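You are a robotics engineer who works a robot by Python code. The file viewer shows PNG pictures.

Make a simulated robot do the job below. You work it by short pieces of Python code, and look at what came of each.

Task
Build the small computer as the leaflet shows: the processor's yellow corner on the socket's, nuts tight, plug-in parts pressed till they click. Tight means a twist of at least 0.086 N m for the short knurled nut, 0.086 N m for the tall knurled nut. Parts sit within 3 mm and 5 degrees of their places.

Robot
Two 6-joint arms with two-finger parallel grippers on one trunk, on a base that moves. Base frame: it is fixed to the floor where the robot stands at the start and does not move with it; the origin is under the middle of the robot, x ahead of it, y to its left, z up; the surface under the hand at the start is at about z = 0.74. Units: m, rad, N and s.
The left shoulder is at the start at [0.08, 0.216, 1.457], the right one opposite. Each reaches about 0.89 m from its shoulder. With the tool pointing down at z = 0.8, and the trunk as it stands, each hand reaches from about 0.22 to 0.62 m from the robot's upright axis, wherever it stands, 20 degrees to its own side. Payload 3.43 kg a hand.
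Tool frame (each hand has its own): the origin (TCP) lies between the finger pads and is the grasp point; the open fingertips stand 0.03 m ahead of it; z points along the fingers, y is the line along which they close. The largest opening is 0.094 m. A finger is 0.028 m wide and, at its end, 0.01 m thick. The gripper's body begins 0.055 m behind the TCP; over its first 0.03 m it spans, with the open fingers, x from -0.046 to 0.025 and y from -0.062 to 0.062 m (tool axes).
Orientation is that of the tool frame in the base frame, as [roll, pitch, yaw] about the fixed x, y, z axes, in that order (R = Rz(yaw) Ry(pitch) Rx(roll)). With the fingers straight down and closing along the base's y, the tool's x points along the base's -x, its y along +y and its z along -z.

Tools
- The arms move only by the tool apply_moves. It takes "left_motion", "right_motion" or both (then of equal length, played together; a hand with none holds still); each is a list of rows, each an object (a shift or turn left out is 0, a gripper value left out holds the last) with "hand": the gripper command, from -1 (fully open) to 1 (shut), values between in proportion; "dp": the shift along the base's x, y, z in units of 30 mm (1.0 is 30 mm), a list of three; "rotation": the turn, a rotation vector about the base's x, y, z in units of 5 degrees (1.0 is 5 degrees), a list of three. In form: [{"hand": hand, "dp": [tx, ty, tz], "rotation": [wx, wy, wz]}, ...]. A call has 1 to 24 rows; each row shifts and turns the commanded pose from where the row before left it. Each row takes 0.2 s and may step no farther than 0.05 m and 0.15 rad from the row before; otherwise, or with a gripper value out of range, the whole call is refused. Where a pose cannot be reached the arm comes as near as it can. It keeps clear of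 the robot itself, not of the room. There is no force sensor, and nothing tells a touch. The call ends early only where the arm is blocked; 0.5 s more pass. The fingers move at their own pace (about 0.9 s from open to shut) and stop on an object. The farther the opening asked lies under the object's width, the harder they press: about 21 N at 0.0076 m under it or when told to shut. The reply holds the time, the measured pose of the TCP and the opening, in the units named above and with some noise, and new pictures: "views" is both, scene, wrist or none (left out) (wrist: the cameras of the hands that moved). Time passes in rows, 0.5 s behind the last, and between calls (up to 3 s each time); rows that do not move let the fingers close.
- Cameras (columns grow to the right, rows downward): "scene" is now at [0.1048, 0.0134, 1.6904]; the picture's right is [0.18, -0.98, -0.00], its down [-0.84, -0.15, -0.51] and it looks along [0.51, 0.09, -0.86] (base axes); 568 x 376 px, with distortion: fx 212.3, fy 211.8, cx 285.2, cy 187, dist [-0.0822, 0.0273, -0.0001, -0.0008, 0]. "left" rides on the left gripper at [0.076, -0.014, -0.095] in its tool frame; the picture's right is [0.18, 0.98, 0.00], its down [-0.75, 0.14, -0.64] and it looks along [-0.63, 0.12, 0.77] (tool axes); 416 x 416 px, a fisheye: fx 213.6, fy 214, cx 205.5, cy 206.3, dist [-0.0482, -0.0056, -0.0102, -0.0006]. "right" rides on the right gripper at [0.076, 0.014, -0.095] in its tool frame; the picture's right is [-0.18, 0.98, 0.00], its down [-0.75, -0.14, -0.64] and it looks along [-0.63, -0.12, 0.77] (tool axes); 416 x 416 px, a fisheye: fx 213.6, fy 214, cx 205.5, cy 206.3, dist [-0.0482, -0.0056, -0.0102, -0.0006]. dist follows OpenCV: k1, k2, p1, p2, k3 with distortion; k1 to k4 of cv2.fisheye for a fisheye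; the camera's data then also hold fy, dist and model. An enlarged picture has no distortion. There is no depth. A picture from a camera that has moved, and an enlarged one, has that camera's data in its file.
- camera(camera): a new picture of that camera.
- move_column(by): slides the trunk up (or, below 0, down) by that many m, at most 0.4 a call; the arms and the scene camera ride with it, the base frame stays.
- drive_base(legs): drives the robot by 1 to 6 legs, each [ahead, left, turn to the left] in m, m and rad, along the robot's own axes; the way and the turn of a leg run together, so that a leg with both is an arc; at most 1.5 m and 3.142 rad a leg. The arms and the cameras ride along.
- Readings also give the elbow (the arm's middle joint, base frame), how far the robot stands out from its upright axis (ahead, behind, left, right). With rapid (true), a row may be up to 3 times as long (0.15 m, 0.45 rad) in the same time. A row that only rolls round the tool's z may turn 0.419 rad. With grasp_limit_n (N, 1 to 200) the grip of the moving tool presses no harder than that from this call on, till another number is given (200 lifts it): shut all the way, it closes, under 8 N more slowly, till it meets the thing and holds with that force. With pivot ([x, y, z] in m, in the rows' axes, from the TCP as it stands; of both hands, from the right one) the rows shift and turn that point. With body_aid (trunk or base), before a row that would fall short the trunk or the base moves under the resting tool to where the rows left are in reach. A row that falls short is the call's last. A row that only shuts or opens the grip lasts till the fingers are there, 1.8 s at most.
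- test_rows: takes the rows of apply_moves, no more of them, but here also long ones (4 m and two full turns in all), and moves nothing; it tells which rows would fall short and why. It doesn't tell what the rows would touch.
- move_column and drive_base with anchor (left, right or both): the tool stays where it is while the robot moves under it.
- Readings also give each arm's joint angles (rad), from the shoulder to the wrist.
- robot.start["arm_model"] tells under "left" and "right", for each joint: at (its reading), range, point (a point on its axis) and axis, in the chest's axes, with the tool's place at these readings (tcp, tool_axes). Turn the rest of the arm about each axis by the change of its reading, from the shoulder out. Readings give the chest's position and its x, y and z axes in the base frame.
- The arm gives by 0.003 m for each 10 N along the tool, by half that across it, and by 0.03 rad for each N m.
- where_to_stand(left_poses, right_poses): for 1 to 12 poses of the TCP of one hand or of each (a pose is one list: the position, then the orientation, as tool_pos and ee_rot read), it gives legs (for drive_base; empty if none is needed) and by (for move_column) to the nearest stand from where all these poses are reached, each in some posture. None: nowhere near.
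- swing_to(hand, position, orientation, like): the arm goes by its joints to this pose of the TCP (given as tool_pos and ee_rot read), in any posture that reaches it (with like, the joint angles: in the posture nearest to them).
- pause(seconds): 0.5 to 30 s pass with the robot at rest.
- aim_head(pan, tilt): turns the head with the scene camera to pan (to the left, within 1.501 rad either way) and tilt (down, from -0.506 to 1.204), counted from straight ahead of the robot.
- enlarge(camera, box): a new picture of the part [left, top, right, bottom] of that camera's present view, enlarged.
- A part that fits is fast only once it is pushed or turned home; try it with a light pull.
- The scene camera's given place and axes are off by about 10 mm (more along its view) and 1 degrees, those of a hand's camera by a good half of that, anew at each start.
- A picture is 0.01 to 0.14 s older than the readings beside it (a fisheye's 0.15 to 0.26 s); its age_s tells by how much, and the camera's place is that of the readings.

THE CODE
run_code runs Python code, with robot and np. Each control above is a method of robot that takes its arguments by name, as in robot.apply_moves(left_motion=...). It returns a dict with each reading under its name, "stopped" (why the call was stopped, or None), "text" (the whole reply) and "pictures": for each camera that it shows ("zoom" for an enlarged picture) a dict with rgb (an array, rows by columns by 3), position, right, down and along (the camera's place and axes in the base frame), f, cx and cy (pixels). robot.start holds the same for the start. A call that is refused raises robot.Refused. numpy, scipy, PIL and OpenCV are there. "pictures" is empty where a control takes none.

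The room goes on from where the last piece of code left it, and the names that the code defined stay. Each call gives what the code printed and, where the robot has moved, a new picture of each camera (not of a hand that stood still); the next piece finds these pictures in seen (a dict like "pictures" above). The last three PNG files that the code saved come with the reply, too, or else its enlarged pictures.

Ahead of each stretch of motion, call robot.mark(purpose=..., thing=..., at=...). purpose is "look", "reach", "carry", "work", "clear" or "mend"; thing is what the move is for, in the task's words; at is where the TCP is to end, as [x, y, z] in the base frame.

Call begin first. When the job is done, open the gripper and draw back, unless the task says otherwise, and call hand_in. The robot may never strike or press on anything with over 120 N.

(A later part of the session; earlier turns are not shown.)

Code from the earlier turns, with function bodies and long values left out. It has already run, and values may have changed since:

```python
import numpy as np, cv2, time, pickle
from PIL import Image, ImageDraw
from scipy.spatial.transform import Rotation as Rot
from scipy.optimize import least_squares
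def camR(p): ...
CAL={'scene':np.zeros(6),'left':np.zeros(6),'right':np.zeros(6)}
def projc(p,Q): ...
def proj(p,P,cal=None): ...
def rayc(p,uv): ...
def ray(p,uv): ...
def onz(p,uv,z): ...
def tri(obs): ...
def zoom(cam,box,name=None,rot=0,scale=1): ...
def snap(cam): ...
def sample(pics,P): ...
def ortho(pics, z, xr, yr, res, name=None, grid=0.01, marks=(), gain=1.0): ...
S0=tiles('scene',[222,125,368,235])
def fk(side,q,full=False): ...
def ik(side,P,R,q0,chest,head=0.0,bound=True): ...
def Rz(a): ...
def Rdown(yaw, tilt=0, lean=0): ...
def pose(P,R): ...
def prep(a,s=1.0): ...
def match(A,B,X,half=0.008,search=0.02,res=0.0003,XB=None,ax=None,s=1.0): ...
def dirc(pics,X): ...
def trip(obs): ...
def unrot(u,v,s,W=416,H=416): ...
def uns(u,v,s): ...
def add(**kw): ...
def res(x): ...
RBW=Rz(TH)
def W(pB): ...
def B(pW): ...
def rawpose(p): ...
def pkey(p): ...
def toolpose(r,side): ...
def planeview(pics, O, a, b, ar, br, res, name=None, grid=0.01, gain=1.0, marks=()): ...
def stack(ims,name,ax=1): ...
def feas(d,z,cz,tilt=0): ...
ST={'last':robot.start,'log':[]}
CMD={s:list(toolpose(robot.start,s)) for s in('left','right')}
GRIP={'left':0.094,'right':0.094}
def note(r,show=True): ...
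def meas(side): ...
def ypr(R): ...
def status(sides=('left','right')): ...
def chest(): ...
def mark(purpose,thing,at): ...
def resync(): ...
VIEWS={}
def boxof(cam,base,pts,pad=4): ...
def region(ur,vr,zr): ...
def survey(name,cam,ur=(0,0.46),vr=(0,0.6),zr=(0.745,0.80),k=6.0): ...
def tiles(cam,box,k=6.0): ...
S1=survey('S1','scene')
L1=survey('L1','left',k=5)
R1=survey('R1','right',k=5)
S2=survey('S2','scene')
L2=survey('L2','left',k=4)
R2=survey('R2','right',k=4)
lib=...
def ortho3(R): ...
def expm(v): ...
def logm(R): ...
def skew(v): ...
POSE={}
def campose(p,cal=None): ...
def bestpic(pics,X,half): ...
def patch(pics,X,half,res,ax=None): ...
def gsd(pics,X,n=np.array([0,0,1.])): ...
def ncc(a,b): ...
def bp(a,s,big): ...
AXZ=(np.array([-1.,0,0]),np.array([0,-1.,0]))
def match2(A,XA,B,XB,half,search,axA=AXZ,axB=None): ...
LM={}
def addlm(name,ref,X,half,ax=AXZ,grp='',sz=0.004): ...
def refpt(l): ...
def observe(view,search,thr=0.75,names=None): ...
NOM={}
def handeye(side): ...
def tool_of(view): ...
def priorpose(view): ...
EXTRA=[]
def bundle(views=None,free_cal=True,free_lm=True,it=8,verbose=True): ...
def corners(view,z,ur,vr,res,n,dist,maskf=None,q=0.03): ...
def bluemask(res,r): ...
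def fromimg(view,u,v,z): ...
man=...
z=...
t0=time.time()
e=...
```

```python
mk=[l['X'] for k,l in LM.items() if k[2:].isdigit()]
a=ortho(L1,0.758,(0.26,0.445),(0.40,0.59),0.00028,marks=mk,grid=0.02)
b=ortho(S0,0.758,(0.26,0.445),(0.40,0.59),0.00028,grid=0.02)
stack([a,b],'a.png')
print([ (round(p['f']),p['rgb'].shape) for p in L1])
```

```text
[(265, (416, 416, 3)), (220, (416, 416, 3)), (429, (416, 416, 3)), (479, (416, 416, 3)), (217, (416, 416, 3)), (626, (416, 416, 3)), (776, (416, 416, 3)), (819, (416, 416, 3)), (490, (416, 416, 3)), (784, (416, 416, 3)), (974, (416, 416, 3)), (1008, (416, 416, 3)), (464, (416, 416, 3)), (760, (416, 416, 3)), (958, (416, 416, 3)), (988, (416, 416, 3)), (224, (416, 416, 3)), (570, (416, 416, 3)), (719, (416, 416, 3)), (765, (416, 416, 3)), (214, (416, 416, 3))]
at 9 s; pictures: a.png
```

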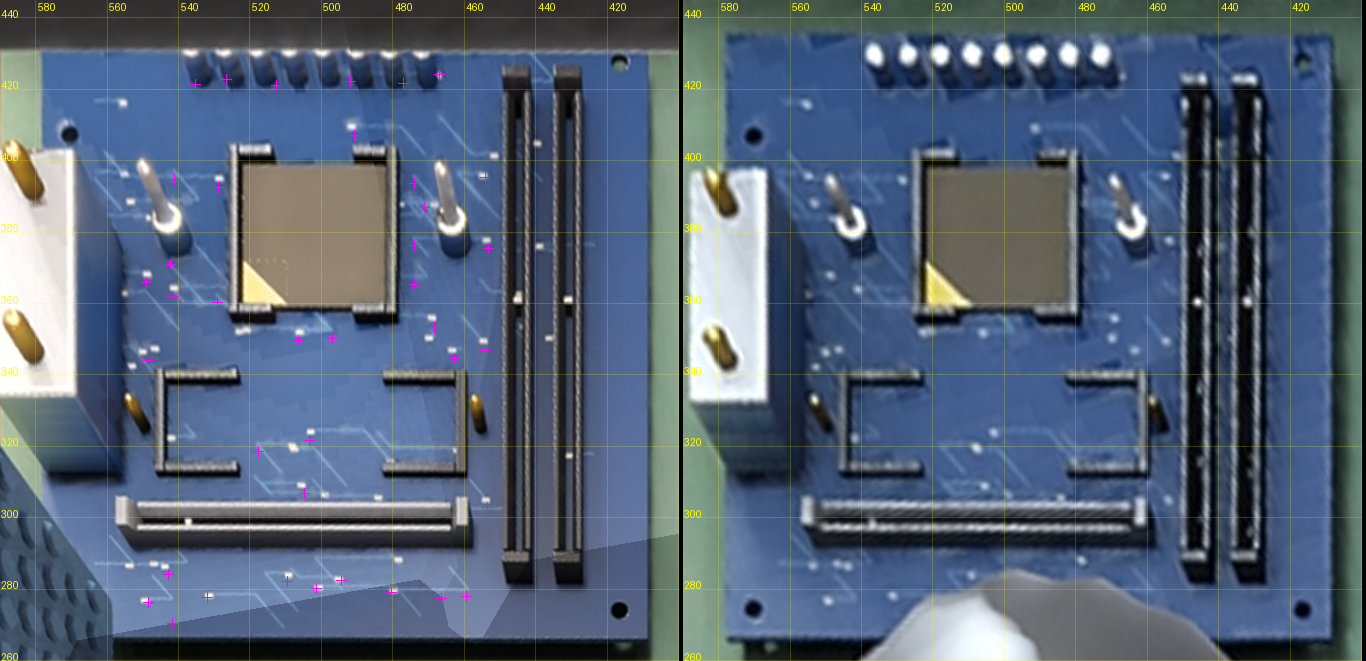

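```python
lib=r'''
def gsd(pics,X,n=np.array([0,0,1.])):
    p=bestpic(pics,X,0.002)
    if p is None: return 1
    R,t=campose(p); d=np.asarray(X)-t; L=np.linalg.norm(d); c=(d@R)[2]/L
    f=p['f']/c**1.3 if 'model' not in p else p['f']
    return L/min(f,1290)/max(0.05,abs(d@n)/L)**0.7
def dots(view,z,ur,vr,res=0.00015,thr=0.22):
    a=ortho(VIEWS[view],z,ur,vr,res,grid=0); g=np.log(a[...,0].astype(np.float32)+20)
    d=cv2.GaussianBlur(g,(0,0),0.0007/res)-cv2.GaussianBlur(g,(0,0),0.002/res)
    k=int(0.005/res)|1; mx=(d==cv2.dilate(d,np.ones((k,k),np.uint8)))&(d>thr); out=[]
    b=cv2.GaussianBlur(a,(0,0),0.0004/res).astype(int); blue=(b[...,2]-b[...,0]>18)&(b[...,2]>55)
    for y,x in zip(*np.nonzero(mx)):
        an=np.linspace(0,6.283,24,endpoint=False); ok=True
        for rr in(0.002,0.003):
            yy=(y+rr/res*np.sin(an)).astype(int); xx=(x+rr/res*np.cos(an)).astype(int)
            if yy.min()<0 or xx.min()<0 or yy.max()>=a.shape[0] or xx.max()>=a.shape[1] or blue[yy,xx].mean()<0.85: ok=False
        if ok: out.append(np.array([ur[1]-y*res,vr[1]-x*res,z]))
    return out
def toolview(view,Rt=None):
    # the view's pictures, posed in the tool frame
    Re,te=handeye(VIEWS[view][0]['cam']); key=('tool',view); POSE[key]=(Re,te)
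    return [dict(p,key=key) for p in VIEWS[view]]
'''
open('lib9.py','w').write(lib); exec(lib)
for k in [k for k in LM if k[2:].isdigit()]: del LM[k]
D=dots('L1',0.758,(0.268,0.42),(0.408,0.575)); print(len(D))
for i,X in enumerate(D): addlm('mb%d'%i,'L1',X,0.0035,grp='mb',sz=0.003)
for k in range(2):
    for v in VIEWS: print(v,observe(v,0.003 if k==0 else 0.0015,0.66),end='; ')
    print(); e=bundle(verbose=(k==1))
z=np.array([l['X'] for k,l in LM.items() if k[2:].isdigit() and len(l['obs'])>=3]); print(len(z),np.round(z[:,2]*1000,1))
ims=[]
for side,v in(('left','L2'),('right','R2')):
    VIEWS[v][0:0]=[dict(p,Rt=VIEWS[v][0]['Rt'],Pt=VIEWS[v][0]['Pt'],w=0.094) for p in [zoom(side,b) for b in ([70,135,145,210],[250,135,325,210],[60,185,135,260],[265,185,340,260])]]
    tv=toolview(v)
    for y in(0.047,-0.047):
        ims.append(planeview(tv,[0,y,0],[0,0,1],[1,0,0],(-0.04,0.045),(-0.024,0.024),0.00014,grid=0.01,gain=1.6))
stack(ims,'a.png')
```

```text
34
L0 9; R0 25; S0 21; S1 29; L1 5; R1 23; S2 30; L2 17; R2 18; 
L0 9; R0 25; S0 21; S1 28; L1 6; R1 23; S2 31; L2 17; R2 19; 
scene [  3.06   2.09 -13.64  -6.15   8.81  -5.18] +- [2.64 2.38 2.25 1.52 1.88 2.34]
left [-3.2   2.54  3.36  0.4   2.64  8.02] +- [2.25 1.9  1.77 1.65 1.96 2.41]
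right [ 1.08 -1.5   1.73 -0.92  5.97 -8.27] +- [1.94 1.68 1.6  1.76 1.89 2.35]
L0 n 9 inl 9 med mm 0.06 vs reading [ 0.1  0.   0.   0.1  0.2 -0.3] sd [2.44 2.29 1.05]
R0 n 25 inl 25 med mm 0.10 vs reading [ 0.2  0.6 -0.2 -0.2 -0.2  0.5] sd [2.06 1.95 1.14]
S0 n 21 inl 21 med mm 0.24 vs reading [ 0.  -0.   0.  -0.1 -0.1 -0.1] sd [2.74 2.66 1.91]
S1 n 28 inl 28 med mm 0.14 vs reading [ 0.1 -0.  -0.   0.1 -0.  -0. ] sd [2.73 2.65 1.87]
L1 n 49 inl 49 med mm 0.03 vs reading [ 0.   0.5  0.2 -0.1 -0.2  0.5] sd [2.42 2.23 0.88]
R1 n 40 inl 40 med mm 0.06 vs reading [-0.7 -0.3  0.2  0.7  0.2 -0.1] sd [2.06 1.94 1.06]
S2 n 31 inl 31 med mm 0.13 vs reading [-0.1  0.1 -0.  -0.   0.2  0.1] sd [2.67 2.59 1.77]
L2 n 17 inl 17 med mm 0.06 vs reading [-0.  -0.5 -0.3  0.2  0.1 -0.3] sd [2.41 2.24 0.75]
R2 n 19 inl 18 med mm 0.06 vs reading [ 0.4 -0.2 -0.1 -0.5 -0.1 -0. ] sd [2.04 1.92 0.95]
3 [757.9 757.9 757.9]
at 9 s; pictures: a.png
```

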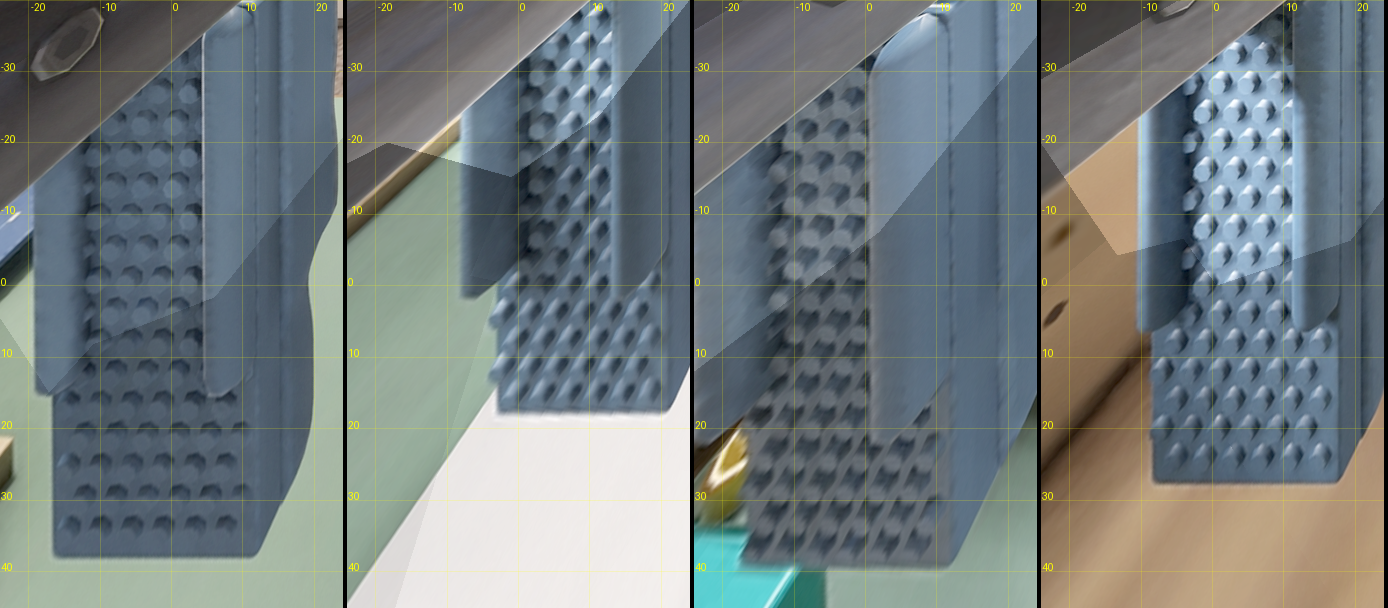

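```python
FT={'left':[],'right':[]}
def addtip(side,w,sy,sx,x,z,y=None):
    Re,te=handeye(side); d=np.array([x,sy*w/2 if y is None else y,z])-te; FT[side].append((w,sy,sx,(d/np.linalg.norm(d))@Re))
for side,vals in(('left',[(1,38.0,-16.5,11.3),(-1,17.9,-3.2,20.3)]),('right',[(1,39.3,-18.2,10.8),(-1,27.5,-8.4,17.3)])):
    for sy,z,x0,x1 in vals:
        addtip(side,0.094,sy,-1,x0/1000,z/1000); addtip(side,0.094,sy,1,x1/1000,z/1000)
def tipres(side,c,a,dl,zt=0.03):
    R,t=NOM[side]; Re,te=R@expm(c[3:]),t+R@c[:3]; out=[]
    for w,sy,sx,d in FT[side]:
        D=np.array([sx*a,sy*(w/2+dl),zt])-te; out.append(np.cross(D,Re@d))
    return np.concatenate(out)
for side in FT:
    for dl in(0,0.001,0.002):
        s=least_squares(lambda x:tipres(side,np.r_[x[:3],CAL[side][3:]],x[3],dl)*1000,np.r_[CAL[side][:3],0.013])
        R,t=NOM[side]; print(side,dl,'cal',np.round(s.x*1000,2),'cam in tool',np.round((t+R@s.x[:3])*1000,1),'BA',np.round(handeye(side)[1]*1000,1),'res',np.round(np.abs(s.fun).max(),2))
```

```text
left 0 cal [-0.03  4.56  4.13 13.11] cam in tool [ 69.9 -12.9 -94.7] BA [ 71.4 -16.4 -94. ] res 0.07
left 0.001 cal [-0.02  5.1   1.13 13.39] cam in tool [ 71.4 -13.2 -97.4] BA [ 71.4 -16.4 -94. ] res 0.07
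left 0.002 cal [-0.02  5.64 -1.88 13.67] cam in tool [  72.9  -13.4 -100.1] BA [ 71.4 -16.4 -94. ] res 0.07
right 0 cal [ 3.39  0.28  1.69 13.42] cam in tool [ 74.1  17.1 -93.9] BA [ 75.8  15.1 -92.7] res 0.58
right 0.001 cal [ 3.45  0.72 -1.37 13.7 ] cam in tool [ 75.7  17.5 -96.5] BA [ 75.8  15.1 -92.7] res 0.59
right 0.002 cal [ 3.52  1.17 -4.43 13.99] cam in tool [ 77.3  17.8 -99.2] BA [ 75.8  15.1 -92.7] res 0.61
at 9 s; pictures: none, as the robot has not moved
```

```python
AXU=(np.array([0,0,-1.]),np.array([0,-1.,0]))
a=planeview(R1,[0.467,0,0],[0,0,1],[0,1,0],(0.90,0.74),(0.42,-0.02),0.0004,grid=0.02,gain=1.3)
g=cv2.GaussianBlur(a[...,0].astype(np.float32),(0,0),3)-cv2.GaussianBlur(a[...,0].astype(np.float32),(0,0),10)
mn=(g==cv2.erode(g,np.ones((31,31),np.uint8)))&(g<-15)
ii=0
for y,x in zip(*np.nonzero(mn)):
    X=np.array([0.467,0.42-x*0.0004,0.90-y*0.0004])
    if X[2]>0.78 and X[2]<0.89 and (0.0<X[1]<0.10) and ii<14: addlm('peg%d'%ii,'R1',X,0.007,ax=AXU,grp='peg',sz=0.05); ii+=1
for k,(a_,b_,z,h) in dict(drvR0=(0.379,0.1245,.846,.005),drvR1=(0.468,0.1245,.846,.005),drvL0=(0.379,0.204,.846,.005),gpu0=(0.460,0.288,.835,.008),gpu1=(0.460,0.446,.835,.008),antR=(0.245,0.239,.81,.005),antL=(0.245,0.300,.81,.005)).items():
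    POSE_=None; addlm(k,'R1',fromimg('R1',a_,b_+0.001,z),h,grp=k,sz=0.01)
new=[k for k in LM if k[:3] in('peg','drv','gpu','ant')]
for k in range(2):
    for v in VIEWS: observe(v,0.006 if k==0 else 0.002,0.6,names=new)
    e=bundle(verbose=False)
for k in new:
    l=LM[k]; print(k,np.round(l['X']*1000,1),' '.join('%s:%.2f'%(v,e[k,v][1]*1000) for v in l['obs'] if (k,v) in e))
ims=[ortho(v,0.845,(0.32,0.47),(0.08,0.2),0.0003,grid=0.01) for v in (R1,R2,S1)]
ims2=[ortho(v,0.834,(0.39,0.45),(0.22,0.4),0.0003,grid=0.01) for v in (R1,S2)]
stack([np.concatenate(ims,1),np.concatenate(ims2,1)],'a.png',0)
```

```text
peg0 [467.   57.2 882.8] 
peg1 [467.   32.4 882.8] 
peg2 [467.   82.  882.4] 
peg3 [467.    7.2 882.4] 
peg4 [467.   31.6 858. ] 
peg5 [467.   82.  857.6] 
peg6 [467.    7.6 857.2] 
peg7 [467.   57.2 856.4] 
peg8 [467.   82.  833.6] 
peg9 [467.    6.8 833.6] 
peg10 [467.   57.2 832.8] 
peg11 [467.   32.4 831.6] 
peg12 [467.1  58.  810.5] R1:0.10 S0:1.25 R2:0.26
peg13 [469.7  82.5 806.6] R1:0.24 S0:1.04 S1:0.93 S2:0.90 R2:0.13
drvR0 [346.  113.7 844. ] R1:0.01 R0:0.21 S0:1.06 S1:1.16 R2:0.26
drvR1 [413.1 113.6 844.8] R1:0.03 R0:0.27 S0:0.64 S1:0.30 S2:0.26 R2:0.11
drvL0 [346.4 174.5 842.7] R1:0.03 S1:0.55 S2:0.35 R2:1.20
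gpu0 [415.2 245.3 830.4] R1:0.09 S0:0.52 S1:0.57 S2:0.34 R2:0.17
gpu1 [415.1 370.7 830.4] R1:0.04 R0:1.06 S0:0.56 S1:0.80 S2:0.47 R2:0.51
antR [244.4 215.2 810. ] 
antL [244.4 263.9 815. ] R1:0.01 S1:0.40
at 9 s; pictures: a.png
```

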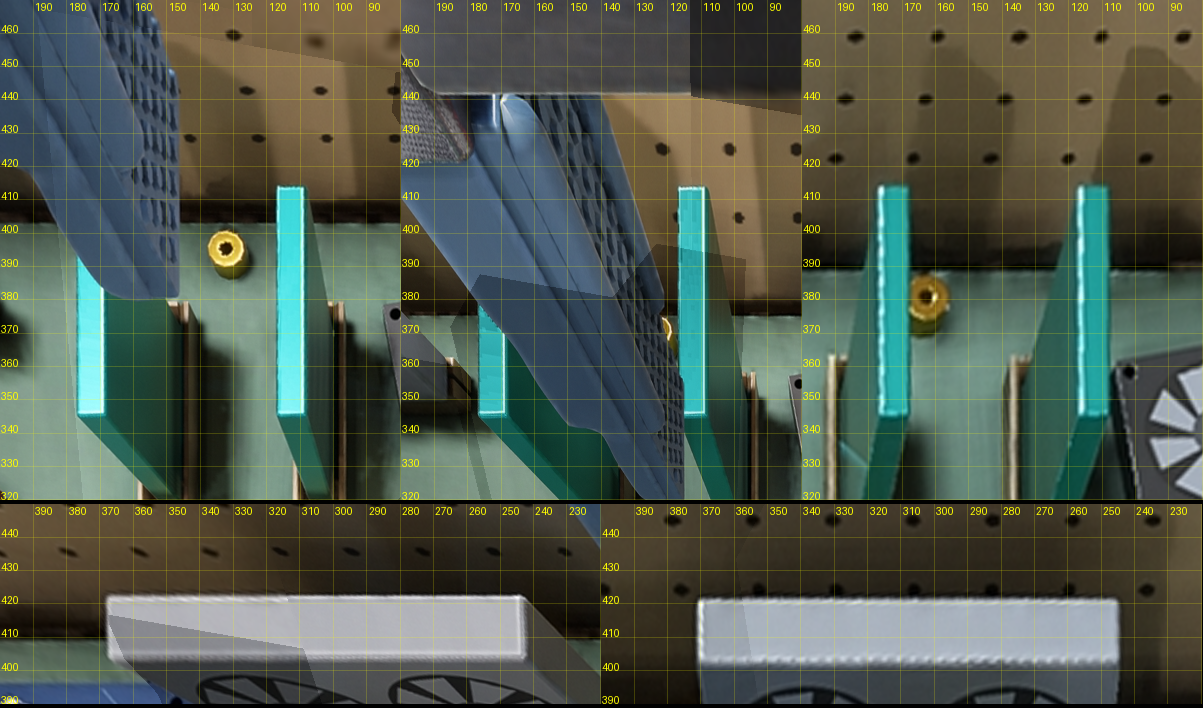

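```python
for k in new: del LM[k]
e=bundle(verbose=False)
lib=r'''
ZM=0.745
OBS={}
def box(name,u0,u1,v0,v1,z1,z0=ZM,yaw=0): OBS[name]=(np.array([(u0+u1)/2,(v0+v1)/2,(z0+z1)/2]),np.abs([u1-u0,v1-v0,z1-z0])/2,Rz(yaw))
def cbox(name,u,v,du,dv,z1,z0=ZM,yaw=0): box(name,u-du/2,u+du/2,v-dv/2,v+dv/2,z1,z0,yaw)
def boxpts(x,y,z,d=0.005):
    g=[np.linspace(a,b,max(2,int(np.ceil((b-a)/d))+1)) for a,b in(x,y,z)]
    P=np.stack(np.meshgrid(*g,indexing='ij'),-1); m=np.zeros(P.shape[:3],bool)
    m[[0,-1]]=True; m[:,[0,-1]]=True; m[:,:,[0,-1]]=True
    return P[m]
_an=np.linspace(0,6.283,24,endpoint=False)
_sph=np.array([[np.cos(a)*np.cos(b),np.sin(a)*np.cos(b),np.sin(b)] for a in _an for b in np.linspace(-1.2,1.2,7)])
BODY={'rail':boxpts((-0.025,0.025),(-0.049,0.049),(-0.075,-0.055)),'body':boxpts((-0.046,0.025),(-0.049,0.049),(-0.104,-0.06)),
 'neck':np.array([[0.042*np.cos(a),0.042*np.sin(a),z] for a in _an for z in np.arange(-0.17,-0.10,0.01)]),'ball':_sph*0.056+[0,0,-0.205]}
def grip_pts(side,w):
    d=dict(BODY); sg=1 if side=='left' else -1
    f=np.vstack([boxpts((-0.014,0.014),(w/2,w/2+0.010),(0.006,0.03),0.0025),boxpts((-0.014,0.014),(w/2,w/2+0.015),(-0.04,0.006),0.004),boxpts((-0.018,0.018),(w/2,w/2+0.016),(-0.055,-0.036))])
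    d['f+']=f; d['f-']=f*[1,-1,1]
    d['cam']=boxpts((0.06,0.11),(-0.014*sg-0.022,-0.014*sg+0.022),(-0.135,-0.082),0.008)
    return d
def sdf(P,b):
    q=np.abs((P-b[0])@b[2])-b[1]; return np.linalg.norm(np.maximum(q,0),axis=-1)+np.minimum(q.max(-1),0)
HELD={'left':None,'right':None}
def clearance(side,R,P,w,skip=(),q=None):
    d=grip_pts(side,w)
    if HELD[side] is not None: d['held']=HELD[side]
    out={}
    parts={k:v@R.T+P for k,v in d.items()}
    if q is not None:
        c,h=chest(); pts=fk(side,q,True)[2]; e_,w_=[Rz(np.degrees(h))@pts[i]+c for i in(3,5)]
        parts['arm']=np.vstack([_sph*0.052+e_+(w_-e_)*s for s in np.linspace(0,0.9,8)])
    for k,X in parts.items():
        c=X.mean(0); rad=np.linalg.norm(X-c,axis=1).max()
        for n,b in OBS.items():
            if n in skip or (k,n) in skip: continue
            if sdf(c,b)-rad>0.03: continue
            out[k,n]=sdf(X,b).min()
    return out
def slerp(R0,R1,s): return expm(logm(R1@R0.T)*s)@R0
def plan(side,wps,v=0.04,w=0.13,blend=0.02,start=None,vend=0.25):
    # wps: list of dict(P,R,w,v) ; v = speed limit of the leg that ends at this point (m per row)
    R,P=start or CMD[side]; nodes=[dict(P=P,R=R,w=GRIP[side])]
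    for x in wps:
        n=dict(nodes[-1]); n.pop('v',None); n.pop('b',None); n.update(x); n['P']=np.asarray(n['P'],float); nodes.append(n)
    K=len(nodes)-1; L=[np.linalg.norm(nodes[i+1]['P']-nodes[i]['P']) for i in range(K)]
    A=[np.linalg.norm(logm(nodes[i+1]['R']@nodes[i]['R'].T)) for i in range(K)]
    S=[max(L[i],A[i]*0.15,1e-6) for i in range(K)]
    def lin(i,s): return nodes[i]['P']*(1-s)+nodes[i+1]['P']*s,slerp(nodes[i]['R'],nodes[i+1]['R'],s),nodes[i]['w']*(1-s)+nodes[i+1]['w']*s
    bl=[0]+[min(nodes[i].get('b',blend),0.5*S[i-1],0.5*S[i]) for i in range(1,K)]+[0]; pts=[]
    for i in range(K):
        vi=nodes[i+1].get('v',v)
        for s in np.linspace(bl[i]/S[i],1-bl[i+1]/S[i],30): pts.append(lin(i,s)+(vi,))
        if i<K-1 and bl[i+1]>0:
            a=lin(i,1-bl[i+1]/S[i]); b=lin(i,1); c=lin(i+1,bl[i+1]/S[i+1]); vj=nodes[i+2].get('v',v)
            for s in np.linspace(0,1,16)[1:-1]:
                pts.append(((1-s)**2*a[0]+2*s*(1-s)*b[0]+s*s*c[0],slerp(slerp(a[1],b[1],s),slerp(b[1],c[1],s),s),(1-s)**2*a[2]+2*s*(1-s)*b[2]+s*s*c[2],min(vi,vj)+abs(vi-vj)*((1-s) if vi>vj else s)*0.7))
    c=np.r_[0,np.cumsum([max(np.linalg.norm(pts[i+1][0]-pts[i][0])/pts[i+1][3],np.linalg.norm(logm(pts[i+1][1]@pts[i][1].T))/w,abs(pts[i+1][2]-pts[i][2])/0.025,1e-9) for i in range(len(pts)-1)])]
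    T=c[-1]; N=max(1,int(np.ceil(T-1e-6)))
    while True:
        sp_=np.minimum(1,np.minimum(0.45+0.35*np.arange(N),0.3+0.3*np.arange(N)[::-1])) if N>1 else np.array([0.6])
        if sp_.sum()>=T: break
        N+=1
    out=[]
    for s in np.cumsum(sp_)/sp_.sum()*T:
        i=min(len(c)-2,max(0,np.searchsorted(c,s)-1)); f=np.clip((s-c[i])/(c[i+1]-c[i]),0,1)
        out.append((pts[i][0]*(1-f)+pts[i+1][0]*f,slerp(pts[i][1],pts[i+1][1],f),pts[i][2]*(1-f)+pts[i+1][2]*f))
    return out
def torows(side,path,start=None):
    R,P=start or CMD[side]; rows=[]
    for P1,R1,w in path:
        rows.append({'hand':float(np.clip(1-2*w/0.094,-1,1)),'dp':[float(x) for x in RBW@(P1-P)/0.03],'rotation':[float(x) for x in RBW@logm(R1@R.T)/np.radians(5)]}); R,P=R1,P1
    return rows
def check(side,path,skip=(),show=5,wmin=0,dz=0,start=None,q0=None):
    c,h=chest(); c=c+[0,0,dz]; q=np.array(ST['last'][side+'_joint angles'] if q0 is None else q0); worst={}; bad=[]; R,P=start or CMD[side]; w0=GRIP[side]; qs=[]
    for i,(P1,R1,w) in enumerate(path):
        q,e=ik(side,P1,R1,q,c,h); qs.append(q)
        if e>3e-4: bad.append((i,round(e*1000,1)))
        n=int(np.ceil(max(np.linalg.norm(P1-P)/0.008,np.linalg.norm(logm(R1@R.T))/0.08,1)))
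        for s in np.arange(1,n+1)/n:
            for k,d in clearance(side,slerp(R,R1,s),P+(P1-P)*s,max(wmin,w0+(w-w0)*s),skip,q if s==1 else None).items():
                if d<worst.get(k,(9,))[0]: worst[k]=(d,i)
        R,P,w0=R1,P1,w
    qs=np.array(qs)
    print('rows',len(path),'unreached',bad,'q end',np.round(q,2),'min q4 %.2f min q6 %.2f'%(qs[:,3].min(),qs[:,5].min()))
    print(' clear:',['%s/%s %.1f@%d'%(k[0],k[1],d*1000,i) for k,(d,i) in sorted(worst.items(),key=lambda x:x[1][0])[:show]])
    return (min([d for d,i in worst.values()]+[9]) if not bad else -1)
def go(side,path,other=None,**kw):
    paths={side:list(path)}
    if other is not None:
        paths['left' if side=='right' else 'right']=list(other); n=max(map(len,paths.values()))
        for s in paths: paths[s]+=[paths[s][-1]]*(n-len(paths[s]))
    n=len(paths[side]); nc=int(np.ceil(n/24)); cuts=np.linspace(0,n,nc+1).round().astype(int)
    for a,b in zip(cuts[:-1],cuts[1:]):
        r=note(robot.apply_moves(**{s+'_motion':torows(s,p[a:b]) for s,p in paths.items()},**kw))
        for s,p in paths.items(): CMD[s]=[p[b-1][1],p[b-1][0]]; GRIP[s]=p[b-1][2]
        extra=[l for l in r['text'].split('\n') if not any(l.startswith(x) for x in('time','left_','right_','trunk travel','robot x','stands out','chest ','head pan'))]
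        if extra: print('NOTE',extra)
        if r.get('stopped'):
            for s in paths: CMD[s]=list(meas(s))
            break
    status(list(paths)); return r
def grip(side,w,**kw):
    R,P=CMD[side]; return go(side,[(P,R,w)],**kw)
'''
open('lib10.py','w').write(lib); exec(lib)
box('table',-0.015,0.47,-0.75,0.61,ZM,0.0); box('peg',0.467,0.48,-0.45,0.61,1.057,0.7)
box('leaf1',0.08,0.28,-0.45,-0.022,0.83); box('leaf2',0.13,0.26,-0.45,-0.022,0.92); box('leaf3',0.18,0.25,-0.45,-0.022,1.003)
cbox('psu',0.179,0.076,0.152,0.042,0.827,yaw=9.3); cbox('drvR',0.3795,0.1125,0.07,0.0095,0.845); cbox('drvL',0.3795,0.1725,0.07,0.0095,0.845)
cbox('restR',0.38,0.1125,0.083,0.02,0.76); cbox('restL',0.38,0.1725,0.083,0.02,0.76)
box('gpu',0.404,0.425,0.244,0.372,0.831); box('ramB',0.340,0.348,0.234,0.358,0.783); box('ramF',0.290,0.298,0.234,0.358,0.783)
cbox('tallL',0.2445,0.367,0.016,0.016,0.792); cbox('tallR',0.2445,0.318,0.016,0.016,0.792); cbox('antL',0.2445,0.260,0.012,0.012,0.815); cbox('antR',0.2445,0.210,0.012,0.012,0.815)
cbox('hs',0.080,0.527,0.052,0.052,0.786,yaw=-45); cbox('fan',0.395,0.055,0.056,0.056,0.76,yaw=10.5)
box('blk1',0.218,0.240,0.502,0.512,0.757); box('blk2',0.218,0.240,0.552,0.562,0.757); box('blk3',0.031,0.054,0.05,0.075,0.757)
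box('tray',0.01,0.199,0.137,0.457,0.752); box('frames',0.022,0.188,0.145,0.262,0.768)
for n,(a,b) in dict(nutA=(0.023,0.02),nutB=(0.3255,0.380),nutC=(0.2185,0.496),nutD=(0.441,0.150)).items(): cbox(n,a,b,0.015,0.015,0.757)
box('mb',0.266,0.436,0.408,0.578,0.758); box('io',0.3115,0.374,0.555,0.576,0.785); cbox('hsstudL',0.377,0.541,0.005,0.005,0.78); cbox('pinL',0.324,0.5485,0.003,0.003,0.768)
Rg=Rdown(0,8); tip=np.array([0.346,0.5655,0.766]); Pg=tip-Rg[:,2]*0.03
p1=plan('left',[dict(P=Pg+[-0.012,0,0.055],R=Rg,w=0.036)])
check('left',p1); check('left',p1+plan('left',[dict(P=Pg)],start=(Rg,p1[-1][0]),v=0.02)[-1:],)
print(robot.test_rows(left_motion=torows('left',p1+[(Pg,Rg,0.036)]))['text'])
```

```text
rows 9 unreached [] q end [ 0.12  0.54  0.    1.21  0.02 -1.61 -0.12] min q4 1.21 min q6 -1.97
 clear: ['f+/io 34.5@7', 'f-/io 34.9@8']
rows 10 unreached [] q end [ 0.12  0.59  0.    0.95  0.02 -1.4  -0.12] min q4 0.95 min q6 -1.97
 clear: ['f-/mb 6.1@9', 'f-/table 19.1@9', 'f+/table 19.2@9', 'f-/hsstudL 21.8@9', 'f+/io 22.8@9']
every row is in reach
at 9 s; pictures: scene
```

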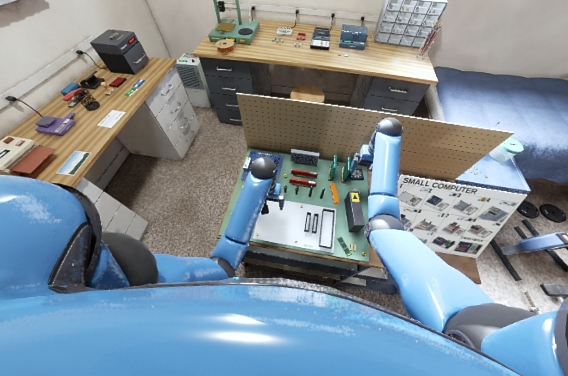

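```python
CMD['left']=list(tool_of('L2')); CMD['right']=list(tool_of('R2')); status()
p1=plan('left',[dict(P=Pg+[-0.008,0,0.042],R=Rg,w=0.036)])
mark('reach','main board',Pg)
r=go('left',p1)
L3=survey('L3','left',ur=(0.1,0.46),vr=(0.3,0.6),k=4.5); print(len(L3))
for s_ in(0.004,0.0015):
    print(observe('L3',s_,0.66)); e=bundle(verbose=(1 if s_<0.002 else 0) and 2)
print(tool_of('L3')[1],ypr(tool_of('L3')[0]))
ortho(L3,0.758,(0.255,0.445),(0.395,0.61),0.0002,'a.png',grid=0.02);
```

```text
left P=[132.3 418.2 859.3] ypr=[ 0.09 -0.   -0.02] w=94.1 | meas-cmd mm [ 0.3 -0.2  0.4] deg [-0.05  0.07 -0.03] | q=[-0.22  0.08  0.    1.91  0.   -1.99  0.22]
right P=[317.4  61.4 911.6] ypr=[ 0.15  0.06 -0.03] w=94.1 | meas-cmd mm [-0.5 -0.3 -0.4] deg [0.02 0.08 0.06] | q=[ 0.01  0.59  0.    1.31  0.   -1.91 -0.01]
NOTE ["left joints allow a turn about the tool's z of: [2.793, -3.142]"]
left P=[333.8 566.6 837.5] ypr=[-0.03  7.79 -0.15] w=35.5 | meas-cmd mm [-0.   1.1 -0.2] deg [-0.15  0.21 -0.05] | q=[ 0.12  0.54  0.    1.16  0.02 -1.57 -0.13]
12
34
36
scene [ -0.48   2.09 -19.62  -4.77   7.97  -4.34] +- [2.49 2.01 1.94 1.38 1.61 2.03]
left [ 0.99  2.99  1.36 -0.3   3.29  9.01] +- [2.13 1.6  1.62 1.48 1.6  2.16]
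right [ 3.29 -0.84 -0.06 -1.92  6.63 -7.13] +- [1.89 1.49 1.53 1.67 1.54 2.07]
R2 n 19 inl 18 med mm 0.05 vs reading [ 0.7 -0.1 -0.6 -0.4 -0.1 -0. ] sd [1.87 1.87 0.88]
L3 n 36 inl 36 med mm 0.04 vs reading [-1.7 -1.2  0.  -0.4  0.8 -0.8] sd [2.21 2.16 0.61]
[0.3314 0.5658 0.8376] [-0.1175  7.8162 -0.1015]
at 11 s; pictures: scene, left, a.png
```

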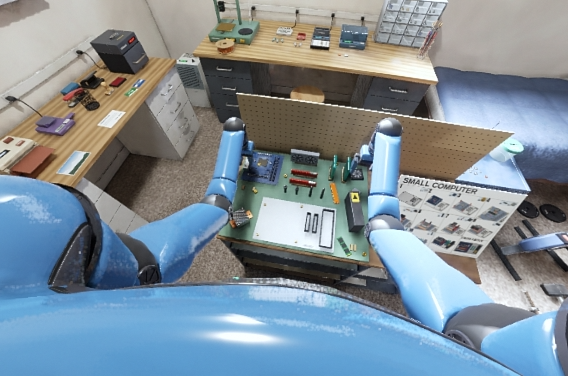

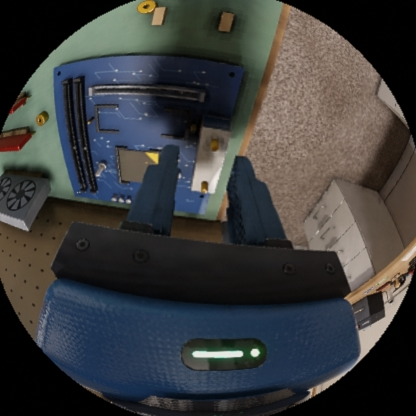

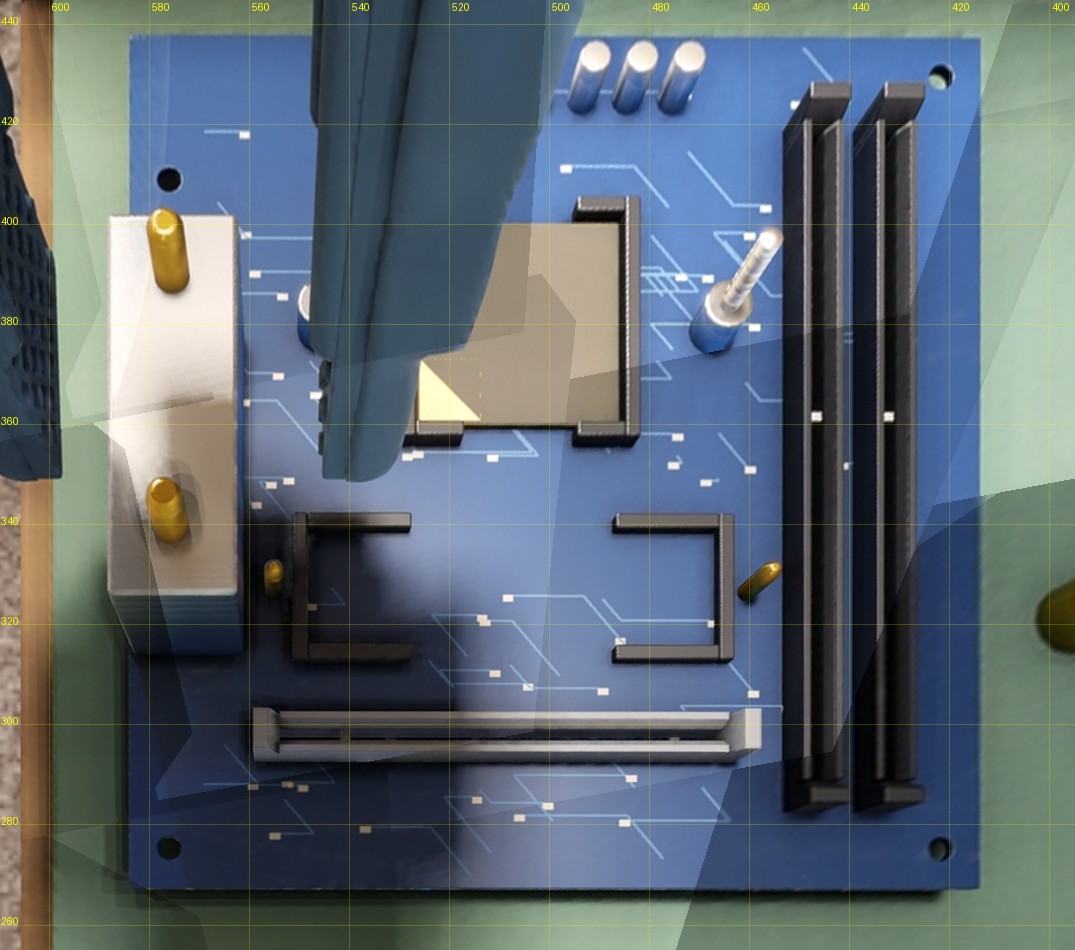

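```python
def addzoom(view,boxes):
    p0=VIEWS[view][0]; ps=[zoom(p0['cam'],b) for b in boxes]
    for p in ps:
        assert pkey(p)==pkey(p0)
        for k in('Rt','Pt','w'):
            if k in p0: p[k]=p0[k]
    VIEWS[view][0:0]=ps
addzoom('L3',[[135,120,205,190],[210,125,280,195]])
CAL['left'][:3]=np.array([-0.0,4.8,2.6])/1000
ims=[]
for v,w in(('L2',0.0941),('L3',0.0355)):
    tv=toolview(v); row=[]
    for sy in(1,-1):
        row.append(planeview(tv,[0.0133,0,0],[0,0,1],[0,1,0],(0.012,0.036),(sy*w/2+0.016,sy*w/2-0.016),0.00006,grid=0.002,gain=1.5))
    ims.append(np.concatenate(row,1))
stack(ims,'a.png',0); print(handeye('left')[1])
```

```text
[ 0.0707 -0.013  -0.0961]
at 11 s; pictures: a.png
```

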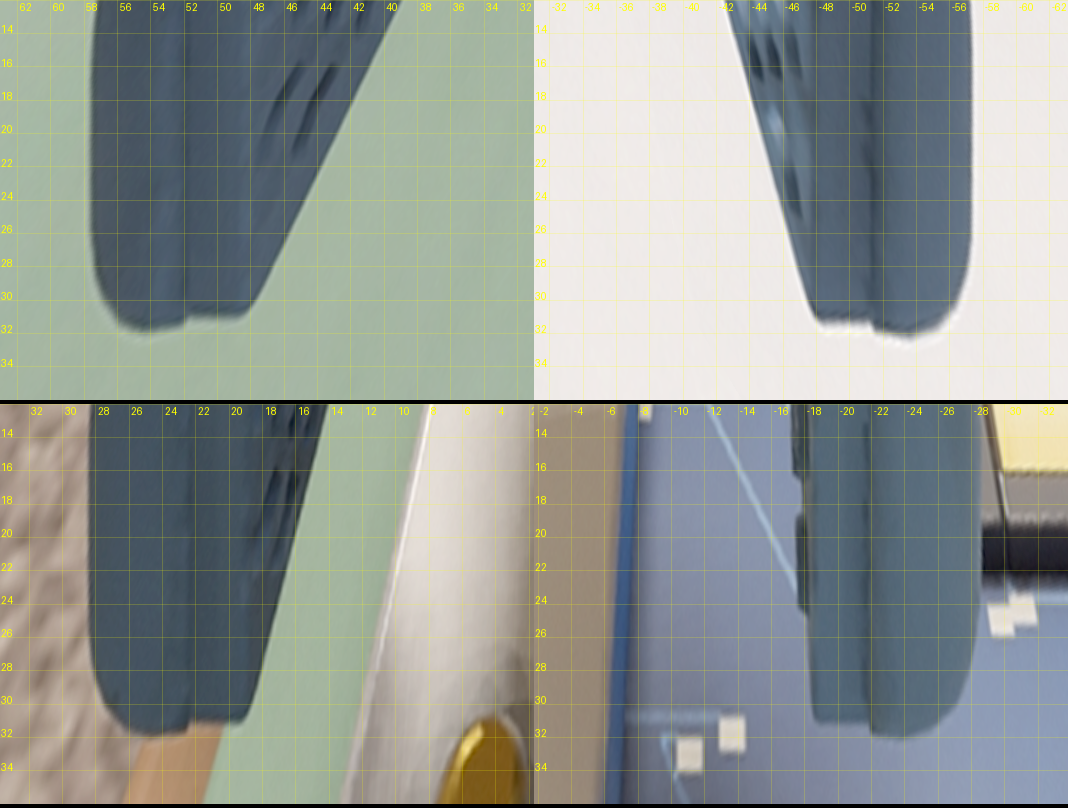

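```python
def pin_tip(side,Xtool_seen,Xtrue,sig):
    Re,te=handeye(side); Q=(np.asarray(Xtool_seen)-te)@Re
    def f(c):
        R,t=NOM[side]; return ((R@expm(c[3:]))@Q+t+R@c[:3]-Xtrue)/sig
    return (side,f)
te=handeye('left')[1]; seen_=te+(np.array([0.0133,0.00022,0.0311])-te)/1.0077
EXTRA[:]=[pin_tip('left',seen_,np.array([0.0135,0,0.030]),np.array([0.0003,0.00015,0.0003]))]
CAL['right'][:3]=np.array([3.4,0.55,-0.3])/1000
tv=toolview('R2'); row=[]; w=0.0941
for sy in(1,-1): row.append(planeview(tv,[0.0133,0,0],[0,0,1],[0,1,0],(0.012,0.036),(sy*w/2+0.016,sy*w/2-0.016),0.00006,grid=0.002,gain=1.5))
row2=[planeview(tv,[0,y,0],[0,0,1],[1,0,0],(0.012,0.036),(-0.016,0.016),0.00006,grid=0.002,gain=1.6) for y in(0.0477,-0.0477)]
stack([np.concatenate(row,1),np.concatenate(row2,1)],'a.png',0); print(handeye('right')[1])
```

```text
[ 0.0751  0.0173 -0.0956]
at 11 s; pictures: a.png
```

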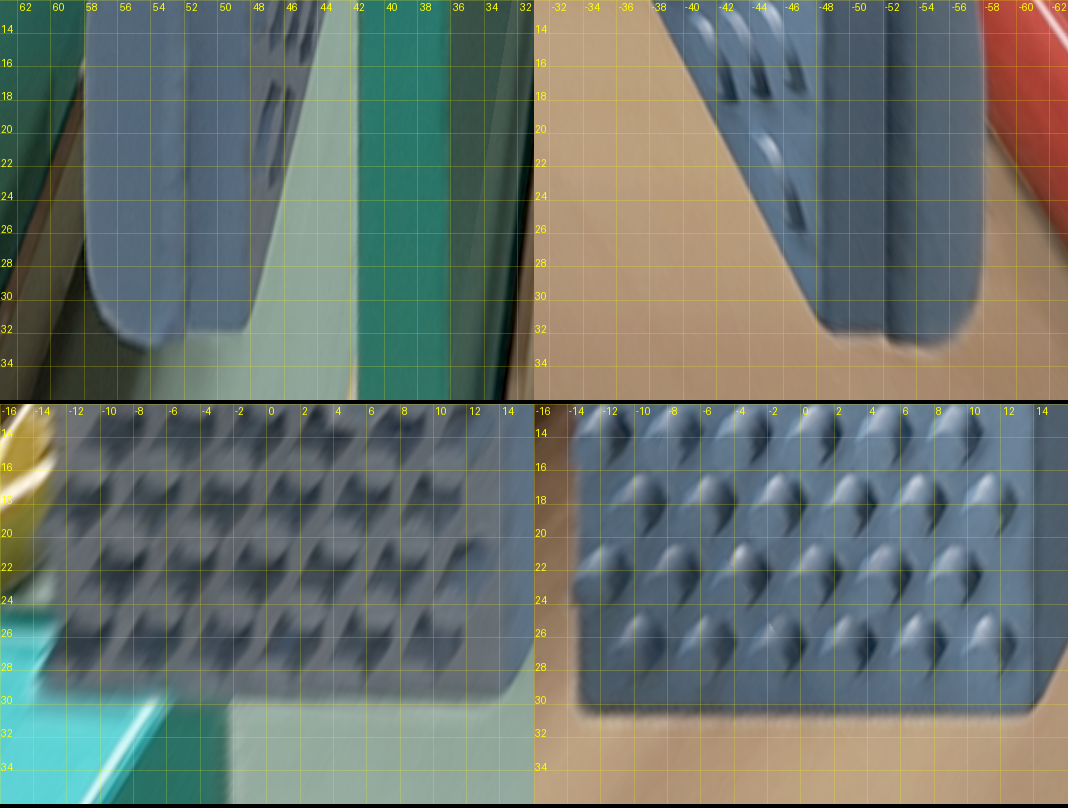

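```python
EXTRA.append(pin_tip('right',np.array([0.01395,0.0002,0.0301]),np.array([0.0135,0,0.030]),np.array([0.0003,0.0002,0.0004])))
S3=survey('S3','scene'); observe('S3',0.003,0.66)
e=bundle(verbose=False)
z0=np.median([l['X'][2] for k,l in LM.items() if k[2:].isdigit() and len(l['obs'])>=3]); print(z0)
for k in [k for k in LM if k[2:].isdigit()]: del LM[k]
D=dots('L3',z0,(0.268,0.43),(0.405,0.58),thr=0.18); print(len(D))
for i,X in enumerate(D): addlm('mb%d'%i,'L3',X,0.003,grp='mb',sz=0.0015)
for k in range(2):
    for v in VIEWS: print(v,observe(v,0.002 if k==0 else 0.0012,0.66),end='; ')
    print(); e=bundle(verbose=(k==1))
z=np.array([l['X'] for k,l in LM.items() if k[2:].isdigit() and len(l['obs'])>=3]); 
A=np.c_[np.ones(len(z)),z[:,0]-.35,z[:,1]-.49]; c=np.linalg.lstsq(A,z[:,2],rcond=None)[0]; print(len(z),c*1000,np.std(A@c-z[:,2])*1000)
for k in('trBL','trFL','txF','txT','hsH','ssd1','ssd3','matBR','covB','fanc','mbFR','mbBL'): print(k,np.round(LM[k]['X']*1000,1),end='; ')
print(tool_of('L3')[1],ypr(tool_of('L3')[0]))
```

```text
0.7584619970690265
26
L0 9; R0 25; S0 22; S1 27; L1 27; R1 13; S2 26; L2 15; R2 19; L3 7; S3 32; 
L0 9; R0 25; S0 22; S1 27; L1 28; R1 13; S2 26; L2 15; R2 19; L3 7; S3 32; 
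scene [ -0.81   0.96 -18.29  -3.87   9.35  -3.66] +- [1.   1.14 0.75 1.21 1.11 1.22]
left [ 0.03  4.94  2.53 -0.53  2.01  9.58] +- [0.23 0.34 0.27 1.29 1.23 1.37]
right [ 3.49  0.86  0.15 -2.43  4.98 -6.62] +- [0.26 0.36 0.33 1.46 1.17 1.27]
L0 n 9 inl 9 med mm 0.06 vs reading [0.1 0.3 0.1 0.3 0.3 0.1] sd [0.52 0.54 0.53]
R0 n 25 inl 25 med mm 0.08 vs reading [-0.1  0.4 -0.1 -0.4  0.2  0.5] sd [0.48 0.45 0.48]
S0 n 22 inl 22 med mm 0.25 vs reading [-0.2 -0.1  0.  -0.3  0.2 -0.2] sd [1.11 1.06 0.92]
S1 n 27 inl 27 med mm 0.17 vs reading [ 0.  -0.   0.2  0.  -0.2 -0.1] sd [1.11 1.03 0.86]
L1 n 47 inl 47 med mm 0.04 vs reading [ 0.4  1.1  0.6  0.1 -1.   0.7] sd [0.45 0.4  0.37]
R1 n 30 inl 30 med mm 0.05 vs reading [-0.4 -0.3  0.4  0.7 -0.2 -0.2] sd [0.5  0.43 0.45]
S2 n 26 inl 26 med mm 0.11 vs reading [ 0.1  0.1 -0.1  0.   0.1  0.2] sd [1.03 0.97 0.83]
L2 n 15 inl 15 med mm 0.05 vs reading [ 0.7  0.2 -0.7  0.3 -0.1 -0.1] sd [0.4  0.36 0.35]
R2 n 19 inl 18 med mm 0.07 vs reading [ 0.9 -0.3 -0.7 -0.4 -0.2 -0.1] sd [0.42 0.35 0.43]
L3 n 30 inl 30 med mm 0.01 vs reading [-1.6 -1.4 -0.1 -0.3  1.  -0.8] sd [0.49 0.4  0.36]
S3 n 32 inl 32 med mm 0.12 vs reading [ 0.1  0.1 -0.1  0.2 -0.1  0.1] sd [1.02 0.97 0.81]
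5 [758.4963  -1.2094   1.0919] 0.010235279666605583
trBL [201.2 460.6 752.6]; trFL [ 12.1 460.7 751.7]; txF [ 20.6 254.8 752.9]; txT [ 20.6 225.7 752.9]; hsH [110.6 498.9 752. ]; ssd1 [ 71.1 114.3 747.8]; ssd3 [ 20.6  81.3 746.9]; matBR [461.8   0.5 746.1]; covB [324.7 166.5 753.8]; fanc [398.3  55.6 760.9]; mbFR [277.2 420.2 757.9]; mbBL [411.3 574.5 758.9]; [0.3315 0.5656 0.8374] [-0.1171  7.8079 -0.0999]
at 11 s; pictures: 179_zoom.png, 180_zoom.png, 181_zoom.png
```

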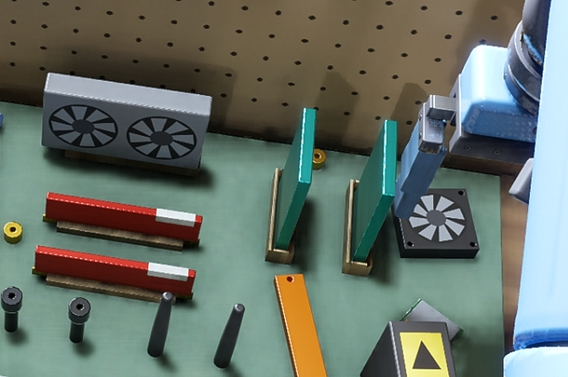

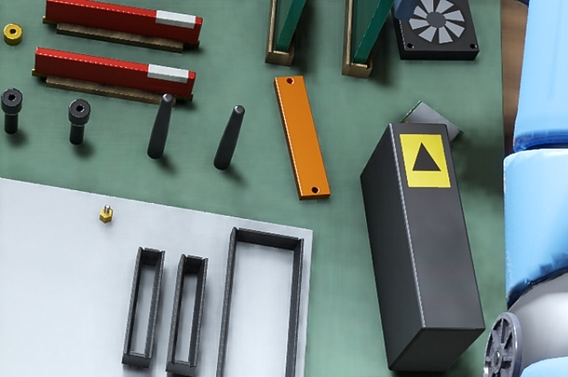

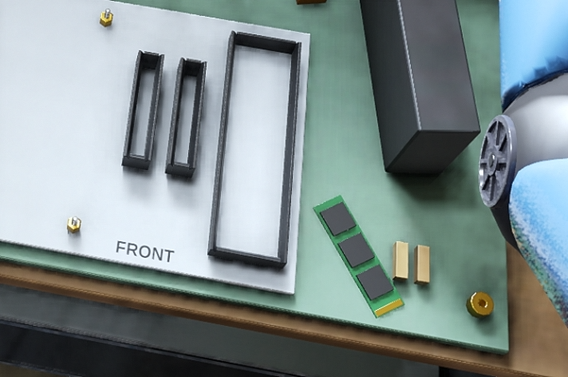

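```python
def tiny(): Image.new('RGB',(8,8)).save('t.png')
for v in('L0','R0','S0'):
    for p in VIEWS[v]: p['loose']=6
e=bundle()
z=np.array([l['X'] for k,l in LM.items() if k[2:].isdigit() and len(l['obs'])>=2]); 
A=np.c_[np.ones(len(z)),z[:,0]-.35,z[:,1]-.49]; c=np.linalg.lstsq(A,z[:,2],rcond=None)[0]; print(len(z),c*1000,np.std(A@c-z[:,2])*1000)
for k in('trBL','trFL','txF','txT','hsH','ssd1','ssd3','matBR','covB','fanc','mbFR','mbBL'): print(k,np.round(LM[k]['X']*1000,1),end='; ')
print(tool_of('L3')[1],ypr(tool_of('L3')[0]))
def crops(views,pts,half,res,name=None,grid=0.002,gain=1.0,mk=True):
    rows=[]
    for v in views:
        V=VIEWS[v] if isinstance(v,str) else v
        rows.append(np.concatenate([np.pad(ortho(V,X[2],(X[0]-half,X[0]+half-1e-9),(X[1]-half,X[1]+half-1e-9),res,grid=grid,marks=[X] if mk else [],gain=gain)[:int(2*half/res)-1,:int(2*half/res)-1],((0,0),(0,3),(0,0))) for X in pts],1))
    if name: stack(rows,name,0)
    return rows
zb=c[0]
crops(['L3','L1'],[[0.2765,0.575,zb],[0.2765,0.421,zb],[0.4305,0.421,zb],[0.4105,0.575,zb]],0.01,0.00007,'a.png',grid=0.005,gain=1.5)
crops(['L2','L1','S3'],[[0.027,0.444,.768],[0.027,0.290,.768],[0.181,0.290,.768],[0.161,0.444,.768]],0.012,0.00009,'b.png',grid=0.005);
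```

```text
scene [ -0.99   1.15 -18.45  -3.39   9.32  -3.6 ] +- [1.17 1.53 0.94 1.68 1.31 1.44]
left [ 0.09  4.87  2.54 -1.07  1.6   9.45] +- [0.25 0.38 0.27 1.77 1.46 1.56]
right [ 3.42  0.74  0.07 -3.5   5.09 -5.99] +- [0.28 0.41 0.35 1.99 1.47 1.46]
L0 n 9 inl 9 med mm 0.09 vs reading [0.8 0.3 0.7 1.1 2.8 0. ] sd [0.96 1.15 0.91]
R0 n 25 inl 25 med mm 0.08 vs reading [ 0.   0.6 -0.1 -1.2  1.   0.7] sd [0.66 0.61 0.63]
S0 n 22 inl 22 med mm 0.20 vs reading [-0.7  0.5  0.1 -1.1 -0.  -0.5] sd [1.67 1.57 1.54]
S1 n 27 inl 27 med mm 0.16 vs reading [-0.  -0.1  0.2 -0.1 -0.1 -0.2] sd [1.47 1.23 1.13]
L1 n 47 inl 47 med mm 0.04 vs reading [ 0.4  1.3  0.6  0.2 -0.9  0.7] sd [0.54 0.47 0.47]
R1 n 30 inl 30 med mm 0.05 vs reading [-0.5 -0.2  0.4  0.5 -0.   0. ] sd [0.6  0.51 0.5 ]
S2 n 26 inl 26 med mm 0.10 vs reading [ 0.1  0.  -0.1 -0.   0.2  0.1] sd [1.36 1.17 1.11]
L2 n 15 inl 15 med mm 0.05 vs reading [ 0.7  0.3 -0.7  0.4  0.  -0.1] sd [0.45 0.43 0.44]
R2 n 19 inl 18 med mm 0.07 vs reading [ 0.9 -0.2 -0.7 -0.6 -0.2  0.1] sd [0.49 0.43 0.47]
L3 n 30 inl 30 med mm 0.01 vs reading [-1.4 -1.2 -0.1 -0.3  0.9 -0.7] sd [0.53 0.43 0.38]
S3 n 32 inl 32 med mm 0.12 vs reading [ 0.   0.  -0.1  0.1 -0.1  0.1] sd [1.36 1.16 1.09]
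23 [758.4355  -0.3563   5.6522] 0.12932781691688522
trBL [201.4 460.8 752.4]; trFL [ 12.2 460.9 751.7]; txF [ 20.7 254.9 752.8]; txT [ 20.7 225.8 752.7]; hsH [110.7 499.  752.1]; ssd1 [ 71.2 114.4 747.7]; ssd3 [ 20.6  81.4 746.9]; matBR [461.9   0.5 746.2]; covB [324.8 166.5 753.8]; fanc [398.5  55.6 761. ]; mbFR [277.4 420.4 757.9]; mbBL [411.5 574.7 758.9]; [0.3317 0.5658 0.8374] [-0.1152  7.8116 -0.0958]
at 11 s; pictures: a.png, b.png
```

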